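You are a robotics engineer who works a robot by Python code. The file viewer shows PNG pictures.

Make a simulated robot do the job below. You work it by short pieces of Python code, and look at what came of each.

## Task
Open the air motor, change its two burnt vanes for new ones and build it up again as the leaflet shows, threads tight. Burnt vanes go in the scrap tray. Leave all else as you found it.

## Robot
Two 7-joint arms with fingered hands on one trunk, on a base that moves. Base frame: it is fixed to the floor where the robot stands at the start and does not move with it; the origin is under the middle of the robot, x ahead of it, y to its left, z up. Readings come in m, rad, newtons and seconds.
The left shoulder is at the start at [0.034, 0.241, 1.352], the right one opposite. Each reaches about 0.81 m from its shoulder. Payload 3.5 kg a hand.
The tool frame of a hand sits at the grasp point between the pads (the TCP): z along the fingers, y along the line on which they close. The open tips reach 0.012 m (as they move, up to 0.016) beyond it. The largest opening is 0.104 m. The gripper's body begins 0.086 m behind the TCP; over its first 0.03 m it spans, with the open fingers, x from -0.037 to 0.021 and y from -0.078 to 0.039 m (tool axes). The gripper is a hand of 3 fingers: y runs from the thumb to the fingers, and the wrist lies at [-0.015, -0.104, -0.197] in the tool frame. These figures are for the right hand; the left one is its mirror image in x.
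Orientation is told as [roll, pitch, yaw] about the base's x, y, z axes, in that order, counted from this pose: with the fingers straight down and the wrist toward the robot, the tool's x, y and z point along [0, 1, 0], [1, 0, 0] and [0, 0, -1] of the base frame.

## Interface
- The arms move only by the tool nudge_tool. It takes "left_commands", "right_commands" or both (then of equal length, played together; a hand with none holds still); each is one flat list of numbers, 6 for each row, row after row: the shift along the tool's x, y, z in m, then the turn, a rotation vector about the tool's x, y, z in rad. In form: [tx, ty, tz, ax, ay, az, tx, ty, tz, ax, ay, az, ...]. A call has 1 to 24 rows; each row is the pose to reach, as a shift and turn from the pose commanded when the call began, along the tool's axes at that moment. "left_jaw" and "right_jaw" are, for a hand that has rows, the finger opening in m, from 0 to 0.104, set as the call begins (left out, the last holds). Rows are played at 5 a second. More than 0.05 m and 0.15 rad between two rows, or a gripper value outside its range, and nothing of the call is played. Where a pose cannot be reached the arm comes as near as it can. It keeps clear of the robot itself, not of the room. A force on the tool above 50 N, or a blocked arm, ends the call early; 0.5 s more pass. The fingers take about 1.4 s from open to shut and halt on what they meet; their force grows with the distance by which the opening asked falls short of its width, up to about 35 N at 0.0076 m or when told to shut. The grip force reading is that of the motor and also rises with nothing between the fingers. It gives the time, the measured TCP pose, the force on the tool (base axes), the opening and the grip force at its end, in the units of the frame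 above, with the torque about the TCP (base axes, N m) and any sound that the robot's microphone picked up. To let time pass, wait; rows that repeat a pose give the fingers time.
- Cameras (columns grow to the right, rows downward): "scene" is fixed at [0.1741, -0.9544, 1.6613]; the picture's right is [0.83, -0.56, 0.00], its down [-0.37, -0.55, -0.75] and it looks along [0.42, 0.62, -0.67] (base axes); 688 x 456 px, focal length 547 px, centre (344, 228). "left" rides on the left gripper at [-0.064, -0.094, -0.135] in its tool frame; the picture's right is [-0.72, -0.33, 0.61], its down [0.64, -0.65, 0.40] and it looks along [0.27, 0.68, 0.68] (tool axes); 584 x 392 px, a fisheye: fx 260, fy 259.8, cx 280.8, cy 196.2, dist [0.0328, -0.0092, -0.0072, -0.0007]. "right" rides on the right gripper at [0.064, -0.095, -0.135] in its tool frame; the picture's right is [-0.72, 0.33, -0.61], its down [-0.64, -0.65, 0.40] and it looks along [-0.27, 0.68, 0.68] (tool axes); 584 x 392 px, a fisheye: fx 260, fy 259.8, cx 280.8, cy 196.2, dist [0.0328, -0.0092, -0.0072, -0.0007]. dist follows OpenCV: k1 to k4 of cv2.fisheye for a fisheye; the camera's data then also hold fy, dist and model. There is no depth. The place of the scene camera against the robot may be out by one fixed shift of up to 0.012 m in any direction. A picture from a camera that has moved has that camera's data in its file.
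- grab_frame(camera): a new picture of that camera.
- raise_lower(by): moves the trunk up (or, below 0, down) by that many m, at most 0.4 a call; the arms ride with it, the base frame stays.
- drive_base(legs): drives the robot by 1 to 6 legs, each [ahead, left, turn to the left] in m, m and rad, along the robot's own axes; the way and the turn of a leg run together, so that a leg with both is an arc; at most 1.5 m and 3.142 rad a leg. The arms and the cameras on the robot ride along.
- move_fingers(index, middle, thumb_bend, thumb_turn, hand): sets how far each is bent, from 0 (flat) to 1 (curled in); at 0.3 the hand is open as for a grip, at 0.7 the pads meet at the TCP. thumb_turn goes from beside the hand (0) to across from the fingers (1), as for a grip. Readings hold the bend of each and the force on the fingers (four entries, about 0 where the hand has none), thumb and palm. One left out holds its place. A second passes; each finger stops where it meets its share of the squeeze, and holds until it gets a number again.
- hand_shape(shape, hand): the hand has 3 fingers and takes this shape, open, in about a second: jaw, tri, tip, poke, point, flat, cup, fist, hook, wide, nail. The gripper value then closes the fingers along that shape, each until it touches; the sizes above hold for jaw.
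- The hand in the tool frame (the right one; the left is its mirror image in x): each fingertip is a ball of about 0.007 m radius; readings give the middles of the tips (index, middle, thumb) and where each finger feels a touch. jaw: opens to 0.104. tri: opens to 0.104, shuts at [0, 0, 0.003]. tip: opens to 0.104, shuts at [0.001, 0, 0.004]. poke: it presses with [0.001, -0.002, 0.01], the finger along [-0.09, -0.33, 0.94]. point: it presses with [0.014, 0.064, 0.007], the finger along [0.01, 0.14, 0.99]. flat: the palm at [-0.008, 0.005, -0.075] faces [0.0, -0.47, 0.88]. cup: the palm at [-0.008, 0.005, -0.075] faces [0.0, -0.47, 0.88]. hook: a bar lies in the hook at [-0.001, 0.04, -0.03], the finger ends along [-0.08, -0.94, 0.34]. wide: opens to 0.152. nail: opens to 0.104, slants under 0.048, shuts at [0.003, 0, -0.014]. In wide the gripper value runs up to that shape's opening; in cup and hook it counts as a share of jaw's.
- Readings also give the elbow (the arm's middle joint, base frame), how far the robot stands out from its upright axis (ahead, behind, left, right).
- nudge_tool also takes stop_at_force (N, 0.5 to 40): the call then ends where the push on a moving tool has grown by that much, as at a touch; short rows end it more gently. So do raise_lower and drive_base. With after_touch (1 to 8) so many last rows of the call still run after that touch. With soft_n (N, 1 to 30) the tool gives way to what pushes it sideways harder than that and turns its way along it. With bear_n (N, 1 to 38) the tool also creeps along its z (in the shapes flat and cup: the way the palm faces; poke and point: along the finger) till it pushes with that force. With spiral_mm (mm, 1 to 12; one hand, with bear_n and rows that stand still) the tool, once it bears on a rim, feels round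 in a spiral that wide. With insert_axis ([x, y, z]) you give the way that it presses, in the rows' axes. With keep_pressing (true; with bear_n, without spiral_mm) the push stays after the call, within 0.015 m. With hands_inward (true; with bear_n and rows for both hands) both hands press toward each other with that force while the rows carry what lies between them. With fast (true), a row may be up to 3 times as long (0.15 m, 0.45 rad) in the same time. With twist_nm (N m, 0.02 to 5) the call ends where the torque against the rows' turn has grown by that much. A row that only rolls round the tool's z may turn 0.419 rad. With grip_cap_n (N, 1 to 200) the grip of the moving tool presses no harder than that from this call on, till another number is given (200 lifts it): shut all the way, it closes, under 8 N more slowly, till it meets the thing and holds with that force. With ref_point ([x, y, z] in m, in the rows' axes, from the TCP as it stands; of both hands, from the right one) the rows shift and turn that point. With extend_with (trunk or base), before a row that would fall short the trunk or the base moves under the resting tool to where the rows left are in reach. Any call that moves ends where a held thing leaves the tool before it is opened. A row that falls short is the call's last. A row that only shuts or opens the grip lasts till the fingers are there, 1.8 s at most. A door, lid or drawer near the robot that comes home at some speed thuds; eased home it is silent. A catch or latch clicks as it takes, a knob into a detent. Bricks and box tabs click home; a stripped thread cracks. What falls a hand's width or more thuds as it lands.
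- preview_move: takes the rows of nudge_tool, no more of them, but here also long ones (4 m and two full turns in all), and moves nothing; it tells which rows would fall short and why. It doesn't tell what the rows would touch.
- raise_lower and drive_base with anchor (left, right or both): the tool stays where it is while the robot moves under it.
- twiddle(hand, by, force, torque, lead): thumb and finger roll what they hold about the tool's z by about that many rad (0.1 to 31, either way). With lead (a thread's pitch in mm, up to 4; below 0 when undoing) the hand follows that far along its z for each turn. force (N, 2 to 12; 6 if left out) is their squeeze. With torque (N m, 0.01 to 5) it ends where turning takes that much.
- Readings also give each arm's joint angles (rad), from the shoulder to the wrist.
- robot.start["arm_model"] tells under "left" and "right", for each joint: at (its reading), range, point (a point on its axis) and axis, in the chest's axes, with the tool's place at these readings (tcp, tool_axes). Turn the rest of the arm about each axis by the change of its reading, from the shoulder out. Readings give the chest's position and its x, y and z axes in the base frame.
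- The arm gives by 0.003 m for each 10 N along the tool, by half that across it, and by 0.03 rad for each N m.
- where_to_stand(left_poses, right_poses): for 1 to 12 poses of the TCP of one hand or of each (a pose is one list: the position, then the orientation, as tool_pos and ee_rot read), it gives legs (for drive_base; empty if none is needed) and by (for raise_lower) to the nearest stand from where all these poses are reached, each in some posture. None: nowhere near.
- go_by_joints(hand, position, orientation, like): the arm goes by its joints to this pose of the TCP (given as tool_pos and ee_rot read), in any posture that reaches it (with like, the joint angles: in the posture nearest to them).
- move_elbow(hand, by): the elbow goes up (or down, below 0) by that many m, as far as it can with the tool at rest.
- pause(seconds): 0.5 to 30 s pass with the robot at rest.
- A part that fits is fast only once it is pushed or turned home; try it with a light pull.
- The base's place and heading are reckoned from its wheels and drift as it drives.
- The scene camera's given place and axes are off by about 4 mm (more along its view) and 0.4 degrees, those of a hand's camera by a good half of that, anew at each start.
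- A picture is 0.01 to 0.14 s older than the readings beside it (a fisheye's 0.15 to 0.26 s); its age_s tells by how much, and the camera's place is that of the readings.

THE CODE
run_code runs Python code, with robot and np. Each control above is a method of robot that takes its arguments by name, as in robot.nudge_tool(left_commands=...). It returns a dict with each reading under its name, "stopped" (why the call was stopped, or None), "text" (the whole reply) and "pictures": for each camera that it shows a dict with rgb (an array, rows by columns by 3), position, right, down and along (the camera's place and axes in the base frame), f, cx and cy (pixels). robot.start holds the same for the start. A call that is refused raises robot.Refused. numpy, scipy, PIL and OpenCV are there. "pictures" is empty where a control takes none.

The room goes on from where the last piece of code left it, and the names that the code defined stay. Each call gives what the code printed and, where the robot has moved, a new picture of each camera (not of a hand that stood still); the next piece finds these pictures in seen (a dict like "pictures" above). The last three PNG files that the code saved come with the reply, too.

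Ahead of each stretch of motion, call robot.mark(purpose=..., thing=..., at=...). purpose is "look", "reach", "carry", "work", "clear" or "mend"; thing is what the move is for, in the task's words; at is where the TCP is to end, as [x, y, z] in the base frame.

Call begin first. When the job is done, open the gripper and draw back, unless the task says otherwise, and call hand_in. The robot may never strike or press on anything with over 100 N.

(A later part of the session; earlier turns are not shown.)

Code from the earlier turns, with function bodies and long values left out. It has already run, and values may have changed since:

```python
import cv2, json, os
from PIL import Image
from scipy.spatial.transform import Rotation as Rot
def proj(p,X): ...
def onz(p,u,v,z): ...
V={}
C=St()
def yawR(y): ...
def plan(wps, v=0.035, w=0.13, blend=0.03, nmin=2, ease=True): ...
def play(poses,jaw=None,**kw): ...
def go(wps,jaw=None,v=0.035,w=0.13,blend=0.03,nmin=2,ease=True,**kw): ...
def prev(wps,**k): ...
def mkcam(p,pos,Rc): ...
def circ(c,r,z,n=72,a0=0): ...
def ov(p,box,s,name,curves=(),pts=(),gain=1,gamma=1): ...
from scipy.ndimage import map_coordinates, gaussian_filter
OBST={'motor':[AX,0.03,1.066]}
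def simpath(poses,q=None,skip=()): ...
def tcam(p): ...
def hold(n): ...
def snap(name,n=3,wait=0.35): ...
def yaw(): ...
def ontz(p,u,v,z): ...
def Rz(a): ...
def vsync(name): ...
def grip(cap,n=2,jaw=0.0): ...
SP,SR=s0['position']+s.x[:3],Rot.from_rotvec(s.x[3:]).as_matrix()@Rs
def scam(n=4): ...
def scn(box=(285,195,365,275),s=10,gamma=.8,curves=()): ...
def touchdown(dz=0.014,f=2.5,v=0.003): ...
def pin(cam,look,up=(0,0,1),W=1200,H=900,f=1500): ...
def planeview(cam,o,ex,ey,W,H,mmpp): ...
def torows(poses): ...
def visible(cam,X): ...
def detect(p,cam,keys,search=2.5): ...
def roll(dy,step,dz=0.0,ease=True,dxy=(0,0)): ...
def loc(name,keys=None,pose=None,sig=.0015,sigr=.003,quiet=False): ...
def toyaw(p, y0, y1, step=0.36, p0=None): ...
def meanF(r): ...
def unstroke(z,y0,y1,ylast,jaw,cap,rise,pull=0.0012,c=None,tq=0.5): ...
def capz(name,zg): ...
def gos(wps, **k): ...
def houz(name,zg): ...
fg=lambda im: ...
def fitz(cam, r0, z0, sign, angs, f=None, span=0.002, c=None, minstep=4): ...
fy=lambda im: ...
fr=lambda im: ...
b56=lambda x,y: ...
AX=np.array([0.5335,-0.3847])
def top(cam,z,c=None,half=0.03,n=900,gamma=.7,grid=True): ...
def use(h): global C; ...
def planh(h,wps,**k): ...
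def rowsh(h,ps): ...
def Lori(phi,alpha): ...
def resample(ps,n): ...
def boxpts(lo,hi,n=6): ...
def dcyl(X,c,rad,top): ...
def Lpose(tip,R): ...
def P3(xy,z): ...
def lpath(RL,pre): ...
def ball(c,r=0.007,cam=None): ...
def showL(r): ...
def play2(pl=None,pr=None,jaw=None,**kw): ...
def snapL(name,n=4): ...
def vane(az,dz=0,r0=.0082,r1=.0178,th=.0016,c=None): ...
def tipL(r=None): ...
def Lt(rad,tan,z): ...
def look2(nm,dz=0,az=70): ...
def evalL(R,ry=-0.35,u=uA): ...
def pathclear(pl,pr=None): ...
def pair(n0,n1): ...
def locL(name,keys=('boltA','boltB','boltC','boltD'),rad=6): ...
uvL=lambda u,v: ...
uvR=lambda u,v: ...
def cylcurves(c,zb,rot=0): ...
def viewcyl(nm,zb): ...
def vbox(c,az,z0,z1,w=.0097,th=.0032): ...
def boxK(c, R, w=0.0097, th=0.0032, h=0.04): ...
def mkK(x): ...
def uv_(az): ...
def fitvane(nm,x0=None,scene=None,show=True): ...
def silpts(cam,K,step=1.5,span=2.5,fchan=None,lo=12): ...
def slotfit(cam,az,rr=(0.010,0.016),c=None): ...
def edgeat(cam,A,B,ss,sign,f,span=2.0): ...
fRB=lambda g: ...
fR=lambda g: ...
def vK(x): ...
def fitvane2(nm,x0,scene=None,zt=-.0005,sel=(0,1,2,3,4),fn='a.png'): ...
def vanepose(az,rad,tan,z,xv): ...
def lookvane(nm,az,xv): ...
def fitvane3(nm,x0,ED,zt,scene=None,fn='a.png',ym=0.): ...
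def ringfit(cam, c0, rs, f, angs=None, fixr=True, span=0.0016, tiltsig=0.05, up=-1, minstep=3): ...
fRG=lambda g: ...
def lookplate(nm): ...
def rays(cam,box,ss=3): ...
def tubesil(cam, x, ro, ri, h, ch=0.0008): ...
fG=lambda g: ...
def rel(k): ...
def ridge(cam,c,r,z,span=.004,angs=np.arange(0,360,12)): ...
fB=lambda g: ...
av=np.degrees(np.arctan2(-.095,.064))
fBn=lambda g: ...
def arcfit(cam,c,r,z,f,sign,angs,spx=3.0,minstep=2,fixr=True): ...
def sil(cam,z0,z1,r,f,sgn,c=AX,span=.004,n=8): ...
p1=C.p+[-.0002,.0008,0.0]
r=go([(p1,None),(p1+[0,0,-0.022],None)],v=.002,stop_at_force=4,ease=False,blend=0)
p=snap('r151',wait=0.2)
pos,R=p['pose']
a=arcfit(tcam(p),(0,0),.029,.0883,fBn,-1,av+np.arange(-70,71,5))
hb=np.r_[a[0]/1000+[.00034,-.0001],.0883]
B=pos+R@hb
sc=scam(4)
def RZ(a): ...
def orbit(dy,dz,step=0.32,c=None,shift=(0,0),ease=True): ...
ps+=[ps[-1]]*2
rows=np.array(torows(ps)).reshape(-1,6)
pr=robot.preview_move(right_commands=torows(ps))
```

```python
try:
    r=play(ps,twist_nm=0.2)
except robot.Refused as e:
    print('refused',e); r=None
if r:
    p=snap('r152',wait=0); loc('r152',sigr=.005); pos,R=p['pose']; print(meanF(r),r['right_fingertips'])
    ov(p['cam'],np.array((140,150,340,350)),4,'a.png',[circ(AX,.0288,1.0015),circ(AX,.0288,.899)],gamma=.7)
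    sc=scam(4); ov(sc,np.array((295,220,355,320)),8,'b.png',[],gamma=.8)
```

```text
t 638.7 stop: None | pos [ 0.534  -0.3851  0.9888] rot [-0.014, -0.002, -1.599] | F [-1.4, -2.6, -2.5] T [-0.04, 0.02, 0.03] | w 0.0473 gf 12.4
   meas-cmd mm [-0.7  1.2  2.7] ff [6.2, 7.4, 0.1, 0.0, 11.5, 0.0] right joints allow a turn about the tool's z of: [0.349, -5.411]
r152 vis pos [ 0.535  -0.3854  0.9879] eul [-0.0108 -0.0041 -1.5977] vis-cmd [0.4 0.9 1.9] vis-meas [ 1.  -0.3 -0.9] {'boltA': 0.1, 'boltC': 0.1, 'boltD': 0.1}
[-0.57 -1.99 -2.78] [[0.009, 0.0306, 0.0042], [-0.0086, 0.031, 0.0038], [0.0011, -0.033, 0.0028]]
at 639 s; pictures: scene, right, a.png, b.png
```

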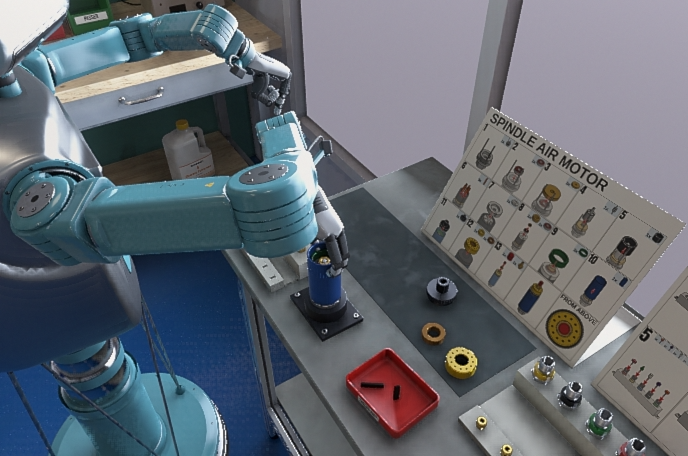

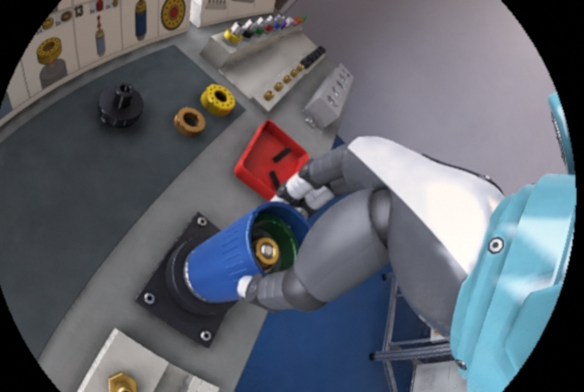

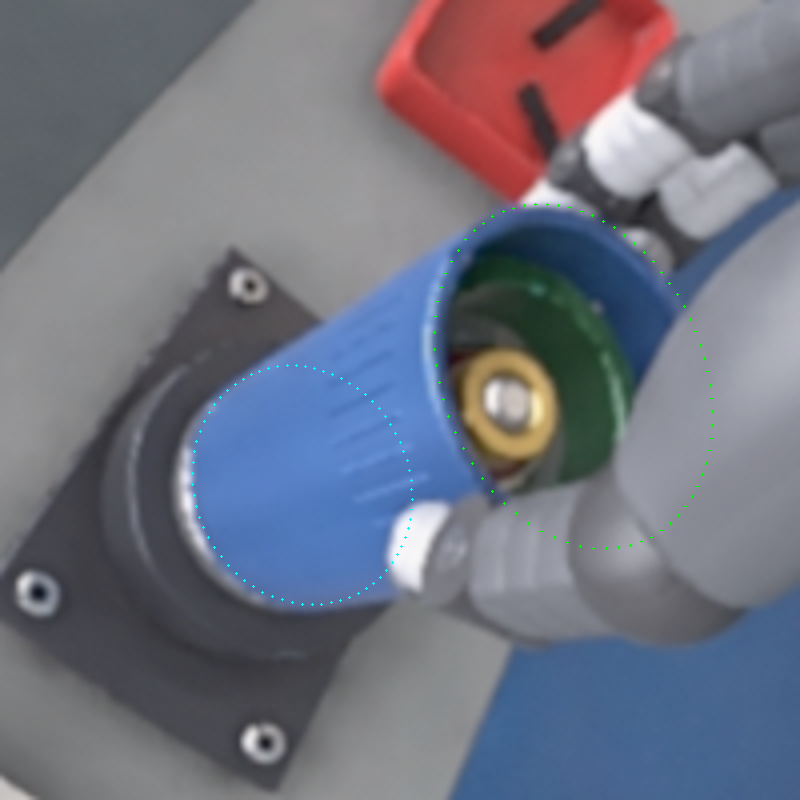

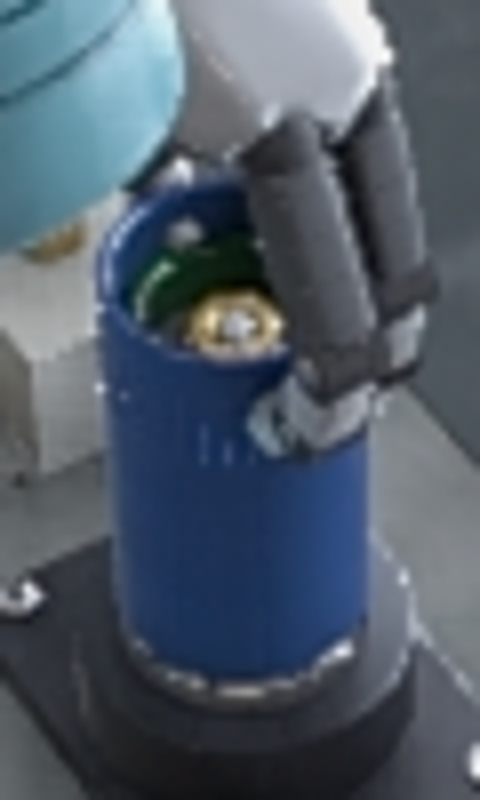

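```python
def upyaw(p,y0,y1,step=0.36):
    # roll from yaw y0 to y1 while shifting to p and taking out any lean
    dy=y1-y0; n=int(np.ceil(abs(dy)/step))+1; wt=np.ones(n); wt[0]=.55; wt[-1]=.45; u=np.cumsum(wt)/wt.sum()
    lean=Rot.from_matrix(yawR(y0).T@C.R).as_rotvec()
    return [(C.p+(np.array(p)-C.p)*t,yawR(y0+dy*t)@Rot.from_rotvec(lean*(1-t)).as_matrix()) for t in u]
def ycont(near):
    y=yaw(); return y+2*np.pi*np.round((near-y)/(2*np.pi))
def tistroke(z,y0,y1,ylast,jaw,cap,drop,tq,c=None,step=.32,nh=4):
    c=AX if c is None else c
    r=play(hold(2)+upyaw((c[0],c[1],z),ycont(ylast),y0),jaw=jaw)
    ps=hold(nh)+upyaw((c[0],c[1],z-drop),y0,y1,step); ps+=[ps[-1]]*(24-len(ps) if len(ps)>22 else 2)
    r=play(ps,jaw=0.0,grip_cap_n=cap,twist_nm=tq); print('   mean F',meanF(r),r['right_fingertips'],r.get('sound')); return r
def sz(tag,zg,r=.029,f=fBn,sgn=1,n=8):
    # height of a round edge on the near side, from the scene camera
    cam=scam(n); SC[tag]=cam
    yv=np.degrees(np.arctan2(*(cam['position'][:2]-AX)[::-1])); zz=zg+np.linspace(-.007,.007,141); pr=0; g=f(cam['rgb'].astype(float))
    for a in np.radians(yv+np.arange(-40,41,5)):
        uv=proj(cam,np.c_[np.full(141,AX[0]+r*np.cos(a)),np.full(141,AX[1]+r*np.sin(a)),zz]); pr=pr+map_coordinates(g,[uv[:,1],uv[:,0]],order=3)
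    gr=np.gradient(pr)*sgn; w=np.clip(gr-.5*gr.max(),0,None); return round(float((w@zz)/w.sum()),4)
SC={}
print('bottom',sz('h1',.899))
pr=robot.preview_move(right_commands=torows(hold(2)+upyaw((AX[0],AX[1],.986),ycont(-1.6),3.5))); print(pr['text'])
r=tistroke(.986,3.5,-1.7,-1.6,0.073,13,0.0014,0.2)
print('bottom',sz('h2',.899))
```

```text
bottom 0.8965
every row is in reach
right fingertips at the last pose, as now bent (base frame): [[0.509, -0.402, 0.984], [0.501, -0.386, 0.984], [0.565, -0.373, 0.985]]
t 643.8 stop: None | pos [ 0.533  -0.3843  0.9871] rot [-0.004, -0.001, -2.777] | F [-0.1, 0.0, 0.7] T [-0.02, -0.02, -0.03] | w 0.0731 gf 0.0
   meas-cmd mm [-0.5  0.4  1.1] ff [0.1, 0.0, 0.0, 0.1, 0.0, 0.0] right joints allow a turn about the tool's z of: [5.411, -0.349]
t 649.6 stop: None | pos [ 0.5335 -0.3824  0.9862] rot [0.008, 0.004, -1.702] | F [-2.8, -1.9, -0.4] T [-0.04, 0.0, 0.03] | w 0.0509 gf 13.3
   meas-cmd mm [0.  2.3 1.6] ff [6.1, 7.6, 0.0, 0.0, 11.5, 0.0] right joints allow a turn about the tool's z of: [0.349, -5.585]
   mean F [-3.33 -1.85  0.95] [[0.0089, 0.0328, 0.0037], [-0.0091, 0.0332, 0.0043], [0.0001, -0.0327, 0.0026]] None
bottom 0.8959
at 650 s; pictures: scene, right
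```

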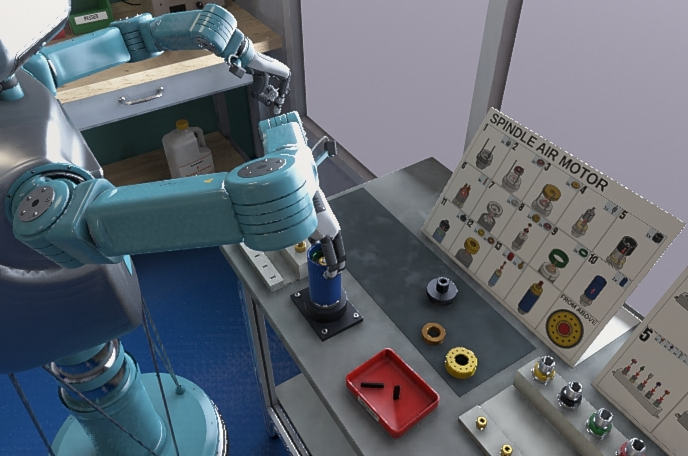

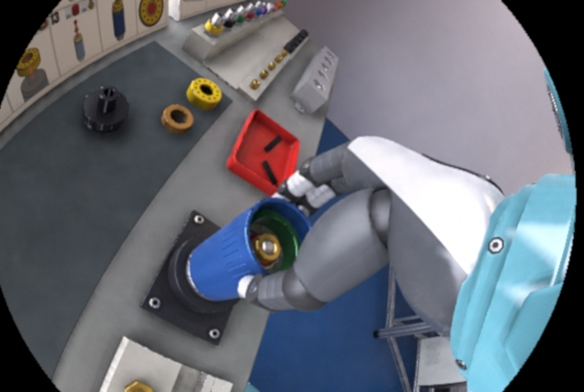

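```python
def szc(cam,zg,r=.029,f=fBn,sgn=1):
    yv=np.degrees(np.arctan2(*(cam['position'][:2]-AX)[::-1])); zz=zg+np.linspace(-.007,.007,141); pr=0; g=f(cam['rgb'].astype(float))
    for a in np.radians(yv+np.arange(-40,41,5)):
        uv=proj(cam,np.c_[np.full(141,AX[0]+r*np.cos(a)),np.full(141,AX[1]+r*np.sin(a)),zz]); pr=pr+map_coordinates(g,[uv[:,1],uv[:,0]],order=3)
    gr=np.gradient(pr)*sgn; w=np.clip(gr-.5*gr.max(),0,None); return round(float((w@zz)/w.sum()),4)
s0=mkcam(robot.start['pictures']['scene'],SP,SR)
print('start',szc(s0,.893),[ (k,szc(SC[k],.895)) for k in SC])
p=snap('r153',wait=0); loc('r153',sigr=.005)
def hz(k,zg=.896):
    return szc(V[k]['cam'],zg)
print([(k,hz(k)) for k in ['r42','r43','r44','r151','r152','r153']])
ims=[np.array(ov(c,np.array((300,270,350,315)),10,None,[],gamma=.7)) for c in (s0,SC['h1'],SC['h2'])]
Image.fromarray(np.hstack(ims)).save('a.png')
```

```text
start 0.8935 [('h1', 0.8965), ('h2', 0.8959)]
r153 vis pos [ 0.5338 -0.3836  0.986 ] eul [ 0.0087  0.0025 -1.7017] vis-cmd [0.3 1.1 1.4] vis-meas [ 0.3 -1.2 -0.2] {'boltA': 0.0, 'boltC': 0.0, 'boltD': 0.0}
[('r42', 0.8931), ('r43', 0.8933), ('r44', 0.8948), ('r151', 0.8992), ('r152', 0.8969), ('r153', 0.896)]
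at 650 s; pictures: a.png
```

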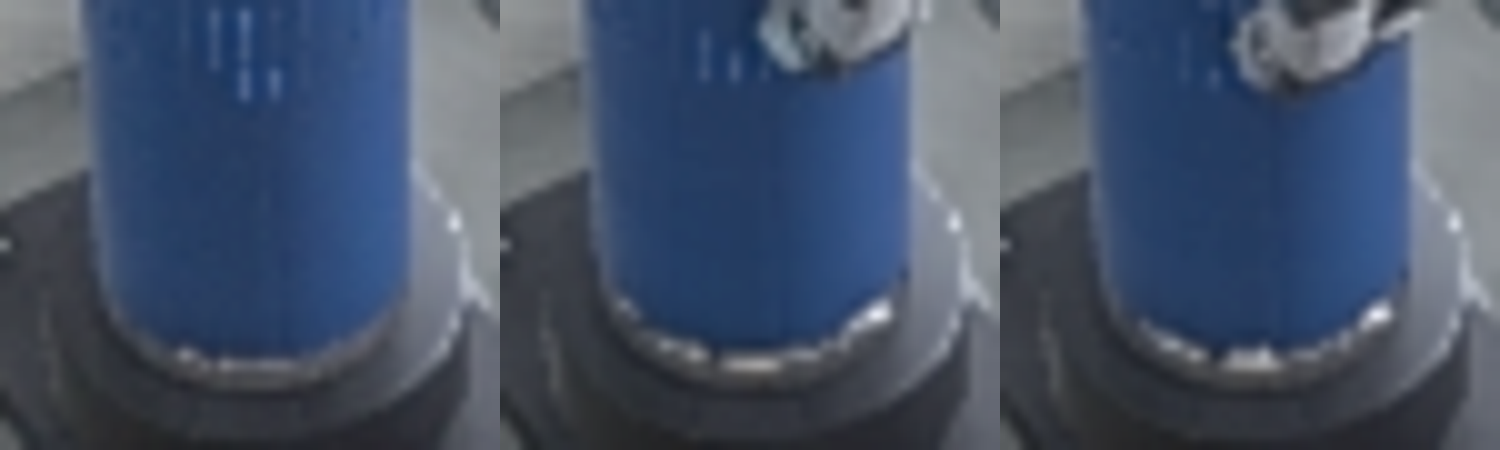

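```python
r=tistroke(.9848,3.5,-1.7,-1.7,0.073,13,0.0014,0.2)
print('bottom',sz('h3',.895))
if not r['stopped']:
    r=tistroke(.9836,3.5,-1.7,-1.7,0.073,15,0.0014,0.2)
    print('bottom',sz('h4',.895))
p=snap('r154',wait=0); loc('r154',sigr=.005); print(hz('r154',.894))
```

```text
t 654.6 stop: None | pos [ 0.5329 -0.3839  0.9871] rot [-0.003, -0.003, -2.78] | F [0.4, -0.6, 0.0] T [-0.07, -0.01, -0.02] | w 0.0732 gf 0.1
   meas-cmd mm [-0.6  0.8  2.3] ff [0.0, 0.0, 0.0, 0.0, 0.1, 0.0] right joints allow a turn about the tool's z of: [5.411, -0.349]
t 660.7 stop: None | pos [ 0.5313 -0.3842  0.9847] rot [0.005, 0.002, -1.698] | F [-3.9, -1.3, 2.1] T [-0.1, 0.0, 0.07] | w 0.0503 gf 13.5
   meas-cmd mm [-2.2  0.5  1.3] ff [6.9, 6.5, 0.1, 0.1, 11.7, 0.0] right joints allow a turn about the tool's z of: [0.175, -5.585]
   mean F [-4.25 -2.08  1.63] [[0.0074, 0.033, 0.0045], [-0.01, 0.0325, 0.004], [0.0012, -0.034, 0.0029]] None
bottom 0.8951
t 666.1 stop: None | pos [ 0.5328 -0.3838  0.9862] rot [-0.004, 0.001, -2.781] | F [0.6, 0.5, 0.1] T [0.03, -0.01, -0.03] | w 0.0735 gf 0.0
   meas-cmd mm [-0.7  0.9  2.6] ff [0.1, 0.1, 0.1, 0.1, 0.0, 0.0] right joints allow a turn about the tool's z of: [5.411, -0.349]
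t 671.4 stop: stopped in row 19 (right hand): the torque grew by the amount asked; the commanded pose is now the measured one | pos [ 0.5336 -0.3837  0.9845] rot [0.014, -0.005, -0.469] | F [-2.8, -5.4, 1.0] T [-0.09, -0.04, 0.05] | w 0.0431 gf 15.4
   meas-cmd mm [0. 0. 0.] ff [9.0, 9.0, 0.0, 0.0, 15.2, 0.0] right joints allow a turn about the tool's z of: [1.396, -4.363] / stopped in row 19 (right hand): the torque grew by the amount asked; the commanded pose is now the measured one
   mean F [-2.8 -5.4  1. ] [[0.0089, 0.0292, 0.0033], [-0.0083, 0.0297, 0.0039], [-0.0031, -0.0306, 0.0026]] None
bottom 0.8939
r154 vis pos [ 0.5331 -0.3832  0.9851] eul [ 0.0169 -0.0037 -0.4669] vis-cmd [-0.5  0.5  0.6] vis-meas [-0.5  0.5  0.6] {'boltA': 0.1, 'boltB': 0.1, 'boltD': 0.1, 'slot5': 0.2}
0.8915
at 671 s; pictures: scene, right
```

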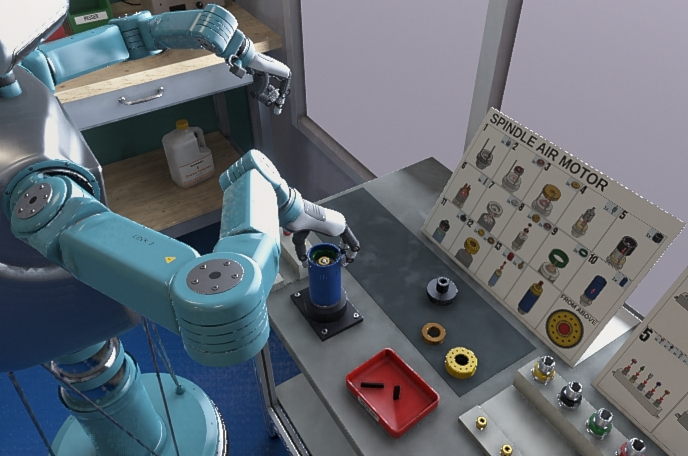

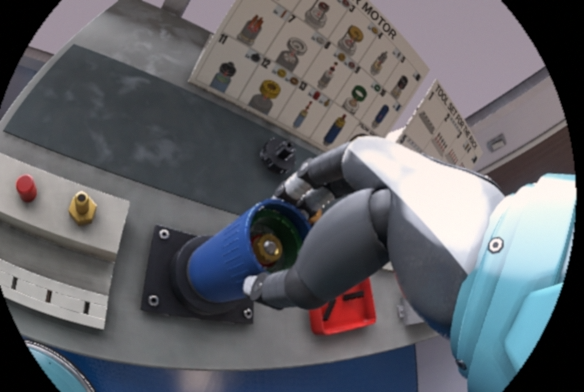

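```python
vsync('r154')
ps=hold(2)+orbit(-0.9,-0.0002,0.06,ease=False,shift=(-.0005,-.0012)); ps+=[ps[-1]]*2
r=play(ps,jaw=0.0,grip_cap_n=28,twist_nm=0.35); print(meanF(r),r['right_fingertips'],r['text'][-300:])
p=snap('r155',wait=0); loc('r155',sigr=.005); print(hz('r155',.894),sz('h5',.894))
def unwrap(cam,r,z0,z1,a0,a1,W=1200,H=200,gamma=.7):
    aa,zz=np.meshgrid(np.radians(np.linspace(a0,a1,W)),np.linspace(z1,z0,H))
    uv=proj(cam,np.stack([AX[0]+r*np.cos(aa),AX[1]+r*np.sin(aa),zz],-1)).astype(np.float32)
    im=cv2.remap(cam['rgb'],uv[...,0],uv[...,1],cv2.INTER_LANCZOS4); return np.clip(255*(im/255.)**gamma,0,255).astype(np.uint8)
Image.fromarray(np.vstack([unwrap(V[k]['cam'],.0289,.955,1.0,40,200) for k in ('r154','r155')])).save('a.png')
```

```text
t 673.0 stop: stopped in row 6 (right hand): the torque grew by the amount asked; the commanded pose is now the measured one | pos [ 0.5348 -0.3819  0.9843] rot [0.019, -0.018, -0.594] | F [0.5, 0.5, -0.2] T [-0.05, -0.09, 0.3] | w 0.0378 gf 28.0
   meas-cmd mm [0. 0. 0.] ff [15.2, 15.0, 0.0, 0.1, 28.7, 0.1] right joints allow a turn about the tool's z of: [1.222, -4.538] / stopped in row 6 (right hand): the torque grew by the amount asked; the commanded pose is now the measured one
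[ 0.5  0.5 -0.2] [[0.0102, 0.0262, 0.0043], [-0.0096, 0.0311, 0.0049], [-0.0073, -0.0288, 0.0021]] -0.0638, -0.003]
stands out: [0.589, 0.24, 0.395, 0.583]
chest position: [0.1618, -0.0613, 1.1932]
chest axes: [[0.9905, 0.0008, -0.1375], [-0.0008, 1.0, -0.0001], [0.1375, 0.0002, 0.9905]]
stopped in row 6 (right hand): the torque grew by the amount asked; the commanded pose is now the measured one
r155 vis pos [ 0.5349 -0.3811  0.9846] eul [ 0.0183 -0.0178 -0.599 ] vis-cmd [0.1 0.8 0.3] vis-meas [0.1 0.8 0.3] {'boltA': 0.0, 'boltB': 0.0, 'boltD': 0.1, 'slot5': 0.1}
0.892 0.8934
at 673 s; pictures: scene, right, a.png
```

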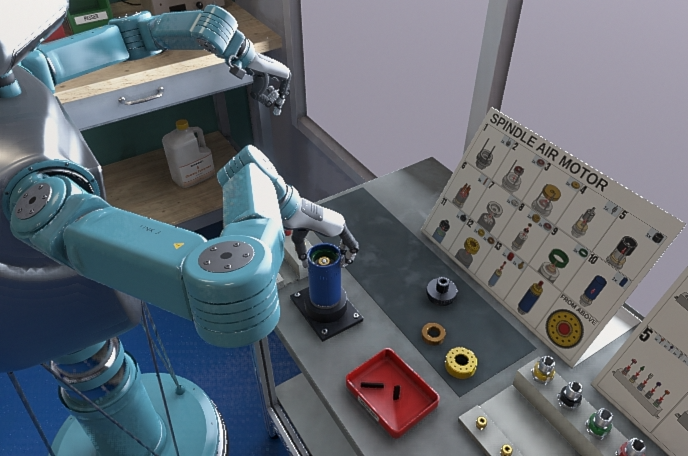

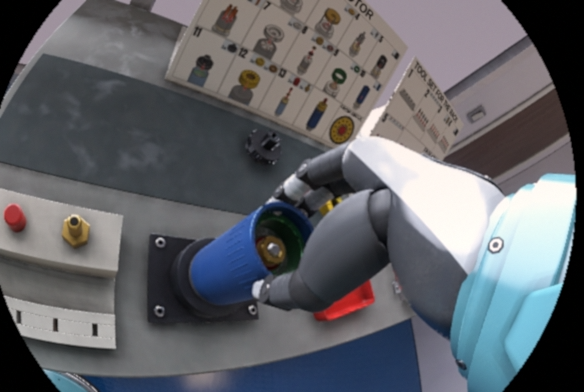

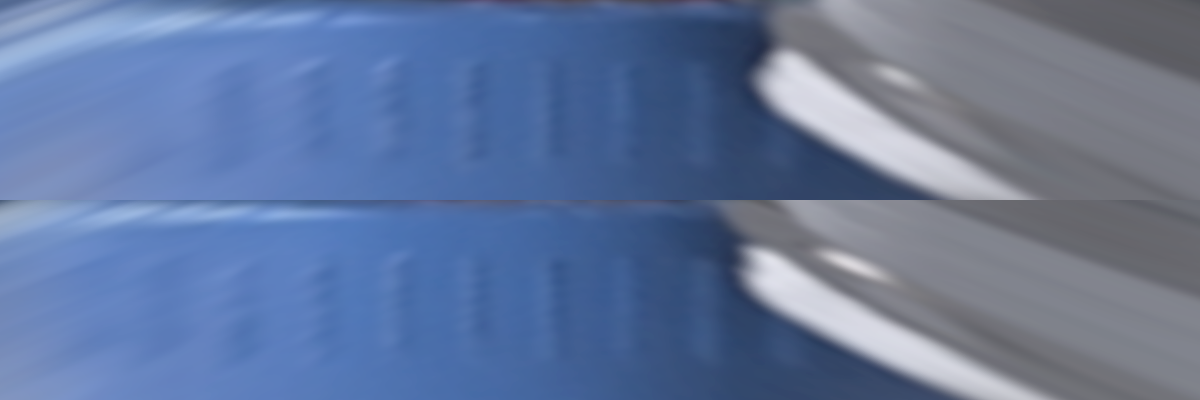

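```python
def gphase(cam,a0,a1):
    im=unwrap(cam,.0289,.966,.982,a0,a1,W=600,H=40,gamma=1).astype(float).mean(2).mean(0); a=np.linspace(a0,a1,600)
    from scipy.ndimage import gaussian_filter1d
    im=im-gaussian_filter1d(im,600/(a1-a0)*5); w=np.hanning(600); z=(im*w*np.exp(-2j*np.pi*a/10)).sum()
    return round(float((-np.angle(z)/2/np.pi*10)%10),1),round(abs(z)/w.sum(),2)
for k in ['r32','r33','r42','r43','r152','r153','r154','r155']:
    cam=V[k]['cam']; yv=np.degrees(np.arctan2(*(cam['position'][:2]-AX)[::-1])); print(k,round(yv),gphase(cam,yv-45,yv+5))
Image.fromarray(np.vstack([unwrap(V[k]['cam'],.0289,.955,1.0,0,160) for k in ('r32','r42','r43','r154','r155')])).save('a.png')
```

```text
r32 65 (5.1, np.float64(1.76))
r33 66 (5.4, np.float64(1.74))
r42 65 (6.3, np.float64(1.81))
r43 89 (7.2, np.float64(1.73))
r152 53 (9.2, np.float64(2.11))
r153 49 (1.3, np.float64(2.38))
r154 120 (9.7, np.float64(1.96))
r155 112 (10.0, np.float64(1.68))
at 673 s; pictures: a.png
```

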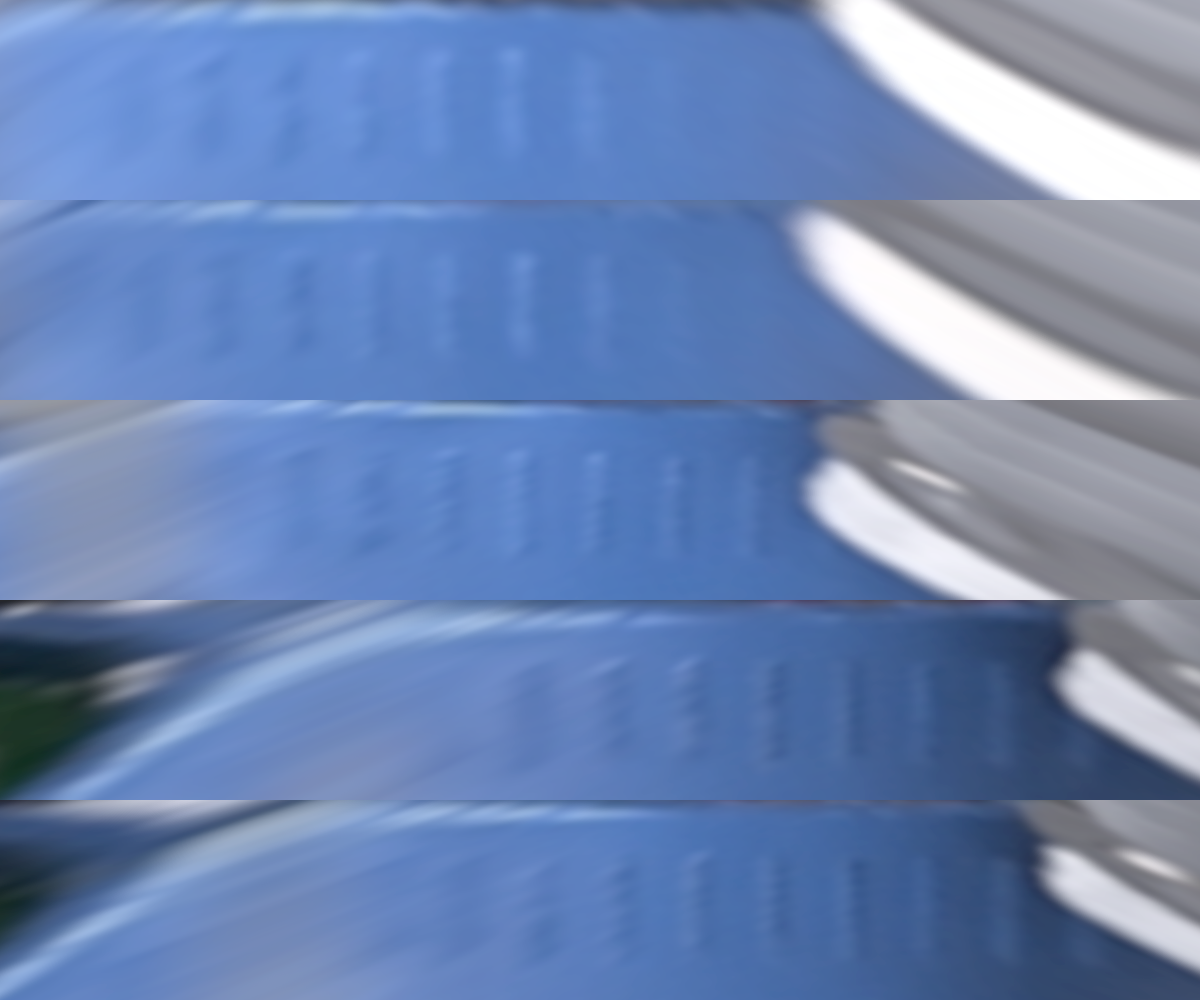

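```python
ims=[]
for k in ['r152','r153','r154','r155','r136','r137']:
    if 'cam' not in V[k]: loc(k,quiet=True)
    cam=V[k]['cam']; u,v=proj(cam,np.array([.7325,-.4847,.875])); h=45 if k in('r136','r137') else 30
    box=np.array([int(u-h),int(v-h),int(u-h)+2*h,int(v-h)+2*h]); c=(.7325,-.4847)
    ims.append(np.array(ov(cam,box,540/(2*h),None,[circ(c,.029,.8735),circ(c,.0115,.893),circ(c,.029,.862)],gamma=.55)))
Image.fromarray(np.vstack([np.hstack(ims[:3]),np.hstack(ims[3:])])).save('a.png')
```

```text
no landmarks
at 673 s; pictures: a.png
```

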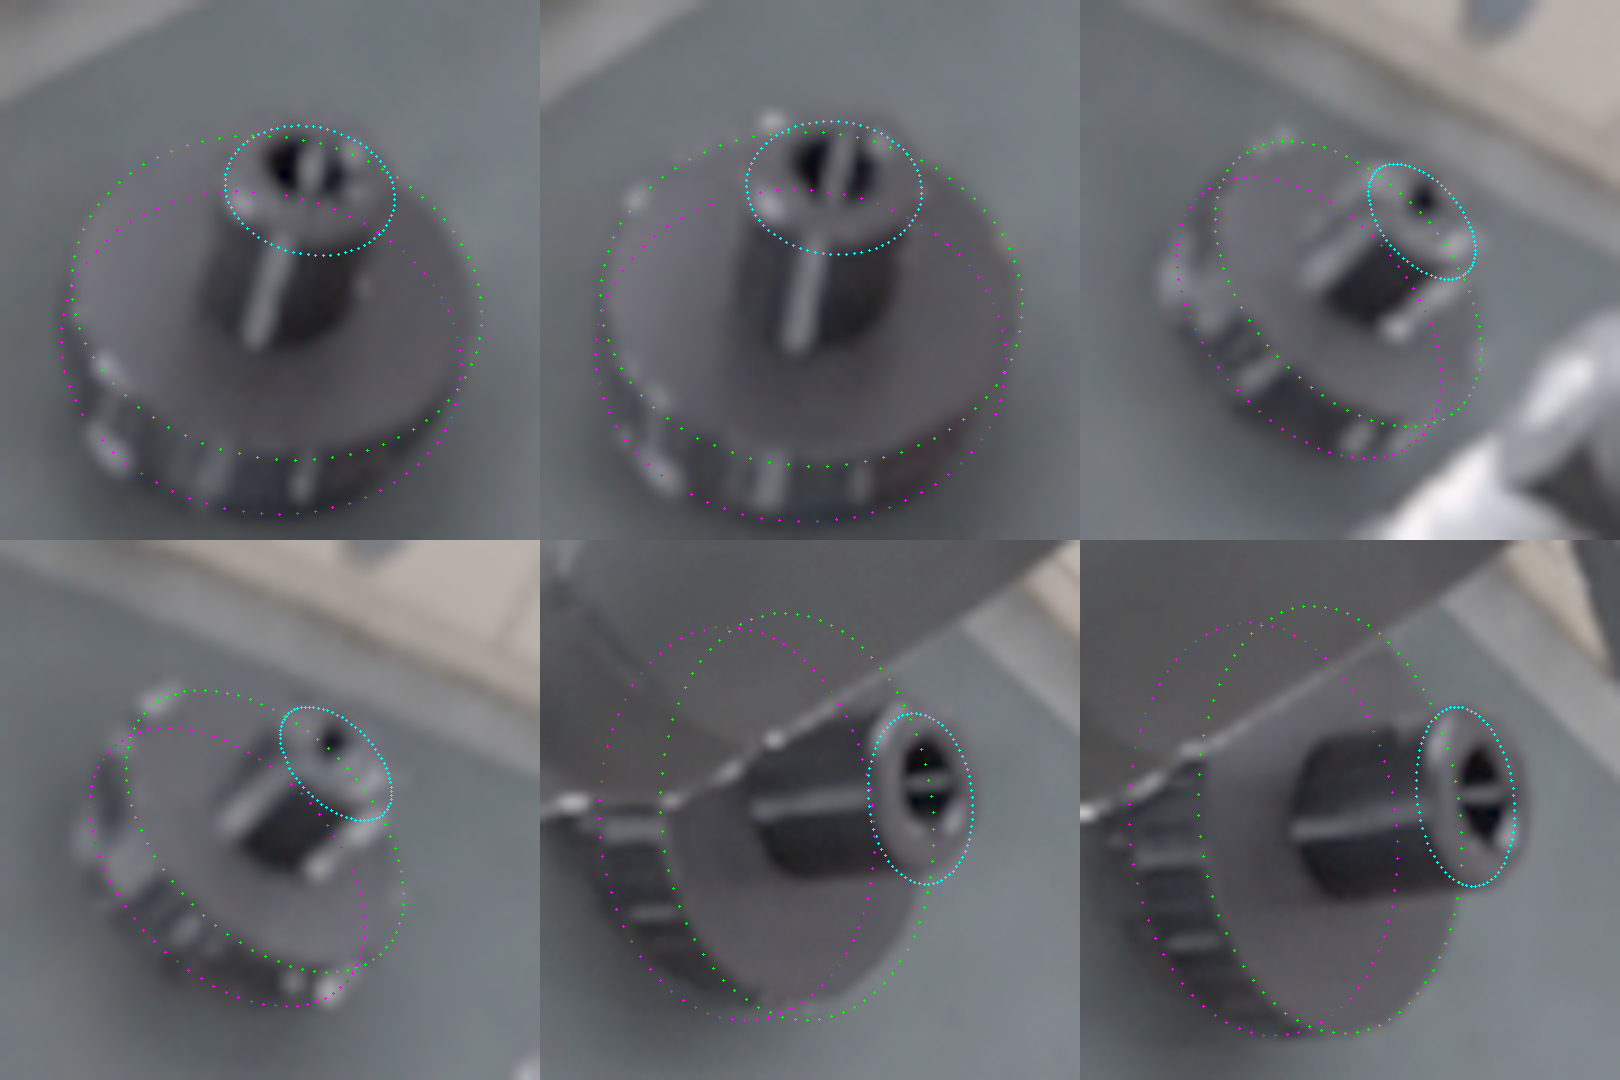

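```python
EC=np.array([.7335,-.4847]); OBST['motor']=[AX,.029,.999]; OBST.pop('housing',None)
for yp in (0.3,0.7,1.1):
    wp=[(P3(AX,1.025),-0.55),(P3((AX+EC)/2,1.02),(yp-.55)/2),(P3(EC,.93),yp),(P3(EC,.873),yp),(P3(EC,.93),yp),(P3((EC+AX)/2,1.03),(yp+3.1)/2),(P3(AX,1.05),3.1),(P3(AX,1.015),3.1)]
    print(yp,simpath(plan(wp[:4])[4:]),simpath(plan(wp)[6:-8])[1:])
    r=prev(wp)
```

```text
0.3 (array([ 1.4317,  0.9796, -1.5366,  1.1031,  1.6825, -0.6942, -0.2628]), np.float64(3.068911548919778e-05), (np.float64(0.056), 'motor', 9)) (np.float64(9.541641989329439e-05), (np.float64(0.061), 'motor', 9))
36 rows: every row is in reach
right fingertips at the last pose, as now bent (base frame): [[0.506, -0.393, 1.012], [0.503, -0.374, 1.011], [0.563, -0.378, 1.013]]
0.7 (array([ 1.357 ,  0.8341, -1.2984,  0.7454,  1.9495, -0.9968, -1.0115]), np.float64(1.7804186331549187e-05), (np.float64(0.064), 'motor', 13)) (np.float64(0.00020307160951722712), (np.float64(0.076), 'motor', 13))
35 rows: every row is in reach
right fingertips at the last pose, as now bent (base frame): [[0.506, -0.393, 1.012], [0.503, -0.374, 1.011], [0.563, -0.378, 1.013]]
1.1 (array([ 1.442 ,  0.5433, -1.0246,  0.136 ,  1.7933, -1.4045, -1.6481]), np.float64(0.019729473717396723), (np.float64(0.063), 'motor', 13)) (np.float64(0.01714697726958305), (np.float64(0.069), 'motor', 13))
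35 rows: right hand would fall short: row 11, 12, 13, 14 (row 11: the arm is stretched; short by 0.033 m and 0.035 rad; another posture of the arm reaches the last pose; with extend_with the robot looks for a place from which the rows are in reach)
right fingertips at the last pose, as now bent (base frame): [[0.506, -0.393, 1.012], [0.503, -0.374, 1.011], [0.563, -0.378, 1.013]]
at 673 s; pictures: scene
```

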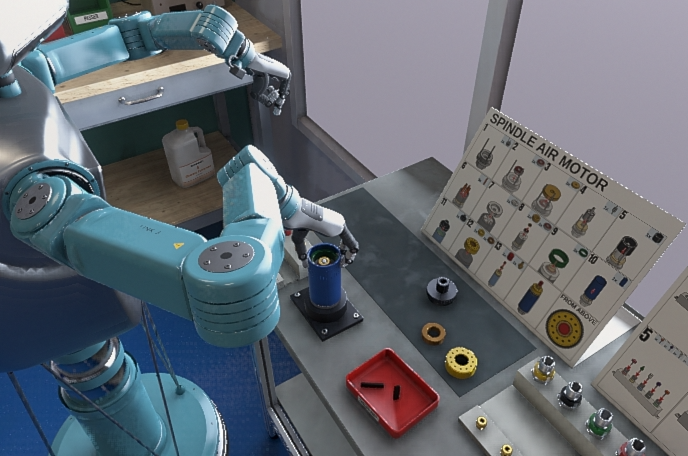

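```python
yp=0.3; te=EC+(yawR(yp)@np.array([0,0.0005,0]))[:2]
robot.mark(purpose='clear',thing='blue housing',at=[float(AX[0]),float(AX[1]),1.025])
ps=hold(3)+plan([(P3(AX,1.012),-0.58),(P3(AX+[.008,-.004],1.03),-0.5)],v=.02,blend=.015)
r=play(ps,jaw=0.078,grip_cap_n=15)
p=snap('r156',wait=0.0,n=2); loc('r156')
robot.mark(purpose='reach',thing='black end cap',at=[float(te[0]),float(te[1]),0.873])
wp=[(P3(AX*.6+te*.4,1.025),-0.2),(P3(te-[.008,-.004],.95),yp),(P3(te,.903),yp)]
r=gos(wp)
p=snap('r157',wait=0); loc('r157'); pos,R=p['pose']; cam=p['cam']
ov(V['r156']['cam'],np.array((150,190,330,360)),5,'b.png',[circ(AX,.0288,.9975),circ(AX,.025,.9865),circ(AX,.010,.981)],gamma=.7)
ov(cam,np.array((190,190,330,330)),6,'a.png',[circ(EC,.029,.8735),circ(EC,.0115,.8945),circ(EC,.029,.862)],gamma=.5)
print('cap in tool',R.T@(P3(EC,.8735)-pos))
```

```text
t 675.8 stop: None | pos [ 0.5412 -0.3892  1.0308] rot [-0.003, 0.004, -0.508] | F [0.0, 0.6, 1.0] T [-0.01, -0.01, -0.03] | w 0.0775 gf 0.1
   meas-cmd mm [-0.3 -0.5  0.8] ff [0.0, 0.0, 0.0, 0.1, 0.1, 0.0] right joints allow a turn about the tool's z of: [1.571, -4.189]
r156 vis pos [ 0.541  -0.3884  1.0284] eul [-0.0026  0.0041 -0.5158] vis-cmd [-0.5  0.3 -1.6] vis-meas [-0.2  0.8 -2.4] {'boltA': 0.4, 'boltB': 0.2, 'boltD': 0.2}
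t 678.3 stop: None | pos [ 0.7341 -0.4874  0.9024] rot [0.0, 0.003, 0.292] | F [0.2, -0.4, 0.9] T [0.0, -0.01, -0.02] | w 0.0778 gf 0.1
   meas-cmd mm [ 0.1 -2.8 -0.6] ff [0.0, 0.0, 0.0, 0.0, 0.1, 0.1] right joints allow a turn about the tool's z of: [0.0, -0.524]
no landmarks
cap in tool [0.0028 0.0003 0.0289]
at 678 s; pictures: scene, right, b.png, a.png
```

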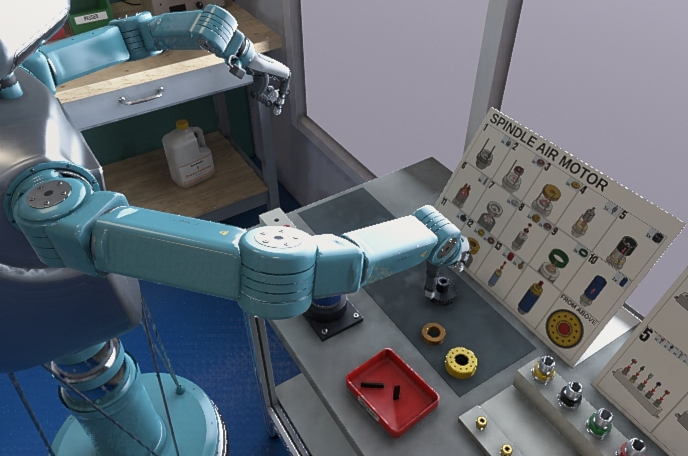

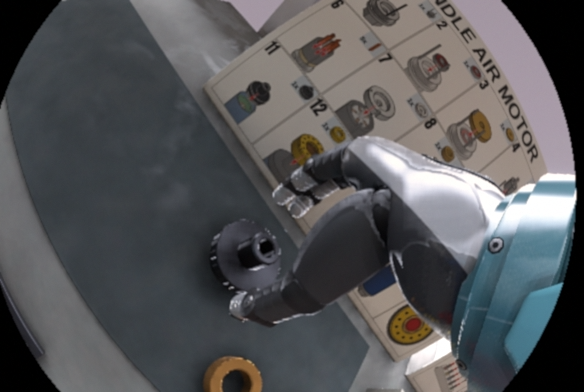

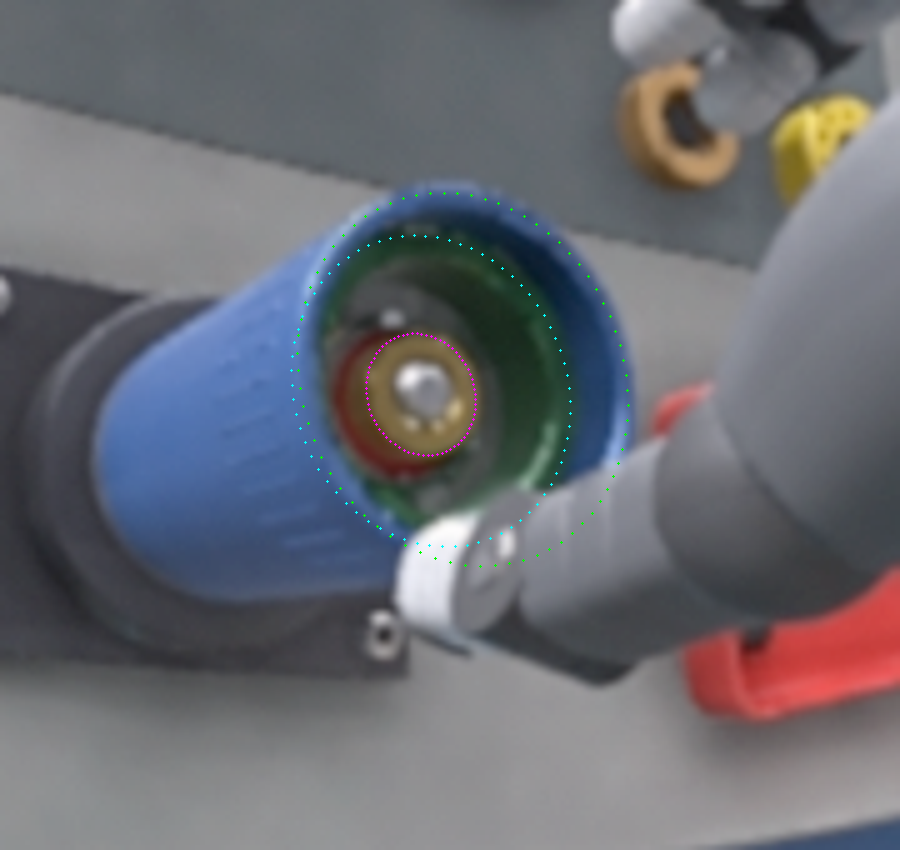

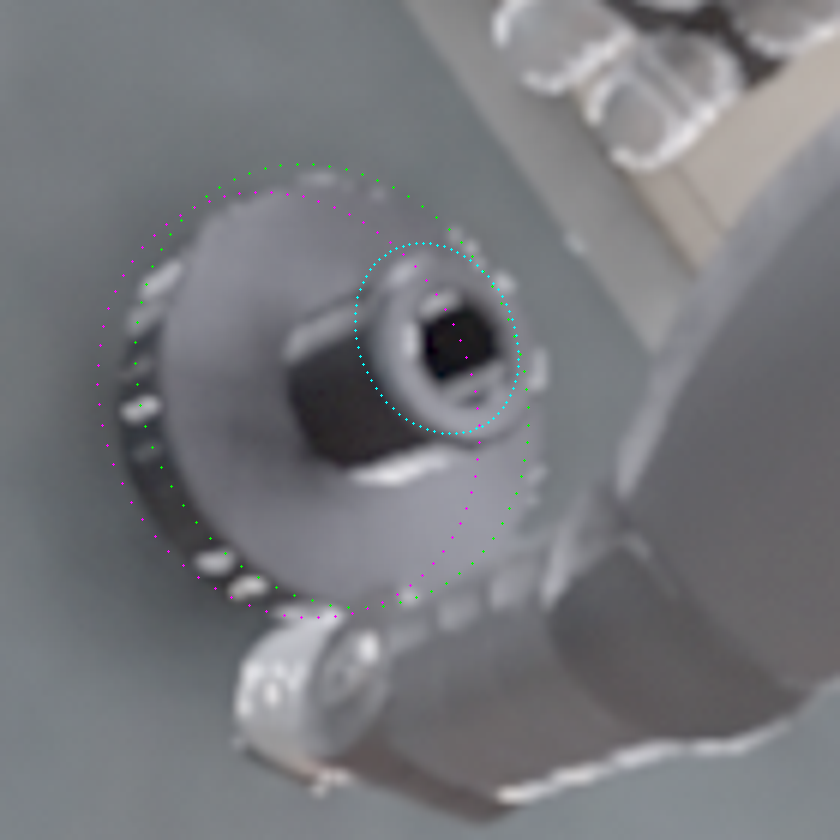

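```python
X=onz(cam,265.3,247.8,.8945); print(X,R.T@(X-pos))
fm=lambda g:g.mean(2)
print(arcfit(cam,X[:2],.0285,.8735,fm,-1,np.degrees(np.arctan2(*(cam['position'][:2]-X[:2])[::-1]))+np.arange(-60,61,5)))
d=X[:2]-pos[:2]
r=gos([(C.p+np.r_[d*.6,-0.0295],None)],v=.012)
p=snap('r158',wait=0); loc('r158'); pos,R=p['pose']; cam=p['cam']; tc=tcam(p)
ov(tc,np.array((200,170,350,320)),6,'a.png',[circ((0,0),.029,-.0005),circ((0,0),.0115,-.0215),circ((0,0),.029,.011)],gamma=.5)
```

```text
[ 0.7341 -0.487   0.8945] [0.0004 0.0002 0.0079]
(array([ 734.87, -486.85]), 21, 0.63)
t 679.7 stop: None | pos [ 0.7335 -0.4865  0.8733] rot [0.0, 0.001, 0.292] | F [-0.1, -0.6, 0.1] T [0.01, 0.0, -0.01] | w 0.0778 gf 0.0
   meas-cmd mm [-0.5 -2.2 -0.2] ff [0.0, 0.0, 0.1, 0.1, 0.0, 0.1] right joints allow a turn about the tool's z of: [0.0, -0.524]
no landmarks
at 680 s; pictures: scene, right, a.png
```

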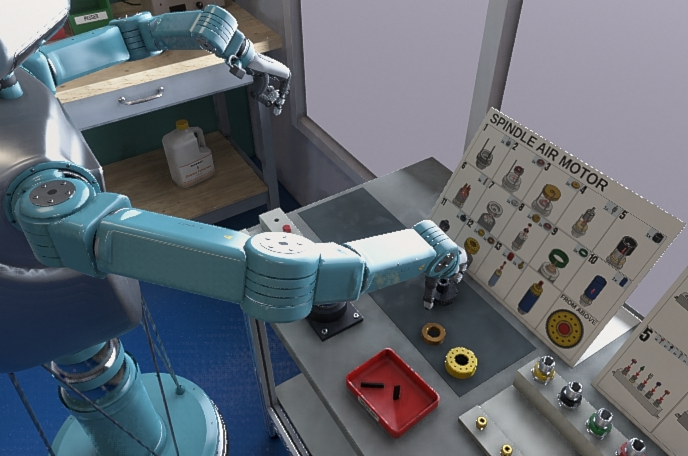

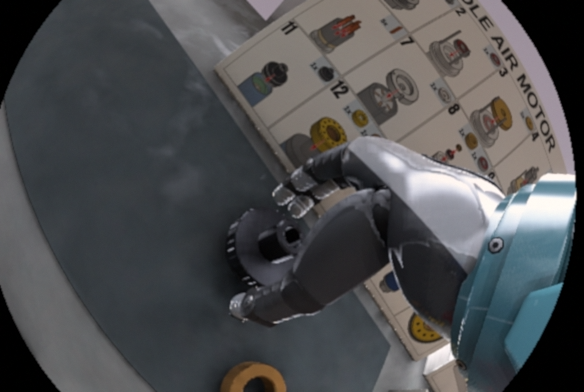

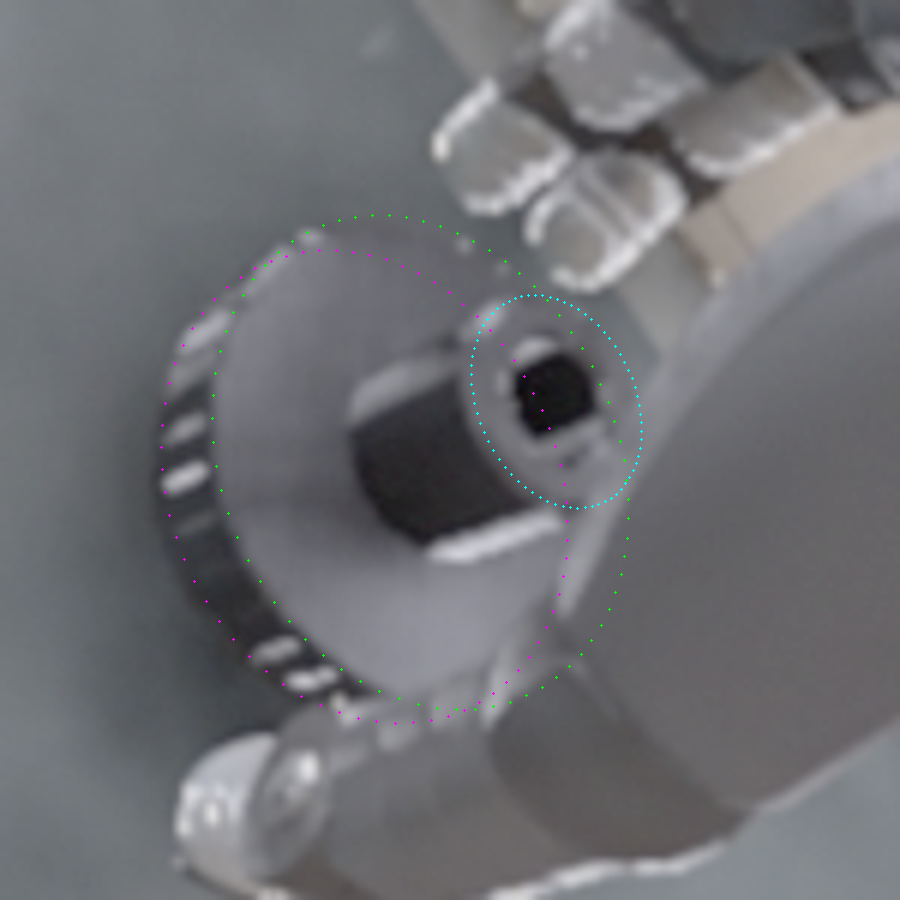

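```python
r=grip(12,2)
p=snap('r159',wait=0)
YC=3.1
robot.mark(purpose='carry',thing='black end cap',at=[float(AX[0]),float(AX[1]),1.015])
wp=[(P3(C.p[:2],.91),yp),(P3(C.p[:2]*.7+AX*.3,1.01),1.1),(P3(C.p[:2]*.35+AX*.65,1.05),2.1),(P3(AX,1.05),YC),(P3(AX,1.027),YC)]
r=gos(wp,v=.028,w=.14)
print(r['right_fingertips'],r.get('right_touch'))
p=snap('r160',wait=0.1); loc('r160'); pos,R=p['pose']; cam=p['cam']
print('AX in tool',R.T@(P3(AX,.998)-pos))
ims=[np.array(ov(tcam(V[k]),np.array((200,170,350,320)),5.3,None,[circ((0,0),.029,-.0005),circ((0,0),.0115,-.0205),circ((0,0),.029,.011)],gamma=.55)) for k in ('r159','r160')]
Image.fromarray(np.hstack(ims)).save('a.png')
sc=scam(6); ov(sc,np.array((295,215,355,290)),12,'b.png',[circ(AX,.029,.998),circ(AX,.029,1.0275),circ(AX,.0115,1.0475)],gamma=.6)
```

```text
t 681.4 stop: None | pos [ 0.7333 -0.4866  0.8729] rot [0.0, 0.003, 0.292] | F [0.7, -0.2, -0.4] T [-0.02, -0.02, -0.01] | w 0.0515 gf 12.1
   meas-cmd mm [-0.7 -2.3 -0.6] ff [4.6, 5.7, 0.0, 0.0, 9.9, 0.0] right joints allow a turn about the tool's z of: [0.0, -0.524]
   tips [[0.0091, 0.0336, 0.0039], [-0.0092, 0.0332, 0.0042], [0.0003, -0.0327, 0.003]] touch [[0.0067, 0.0279, 0.0043], [-0.0074, 0.0292, 0.0046], [0.0001, -0.0278, 0.0032]]
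t 686.7 stop: None | pos [ 0.5346 -0.3843  1.0295] rot [0.001, -0.008, 3.092] | F [0.5, -0.2, -1.5] T [0.02, 0.01, -0.02] | w 0.0499 gf 12.1
   meas-cmd mm [1.1 0.4 2.5] ff [4.7, 6.1, 0.0, 0.0, 10.7, 0.1] right joints allow a turn about the tool's z of: [5.061, -0.698]
t 687.0 stop: None | pos [ 0.5346 -0.3843  1.0296] rot [0.001, -0.008, 3.092] | F [0.2, 0.2, -1.5] T [-0.01, 0.0, 0.0] | w 0.0499 gf 11.8
   meas-cmd mm [1.1 0.4 2.6] ff [4.8, 6.1, 0.0, 0.0, 10.8, 0.0] right joints allow a turn about the tool's z of: [5.061, -0.698]
[[0.0091, 0.0336, 0.0039], [-0.0095, 0.0325, 0.0036], [0.0003, -0.0327, 0.003]] [[0.0067, 0.0278, 0.0041], [-0.0088, 0.0289, 0.0043], [-0.0007, -0.0282, 0.0031]]
r160 vis pos [ 0.5347 -0.3841  1.0278] eul [ 0.0007 -0.0083  3.0935] vis-cmd [1.2 0.6 0.8] vis-meas [ 0.1  0.2 -1.8] {'boltB': 0.2, 'boltC': 0.2, 'boltD': 0.1, 'hole1': 0.2, 'slot1': 0.3}
AX in tool [0.0007 0.0009 0.0298]
at 687 s; pictures: scene, right, a.png, b.png
```

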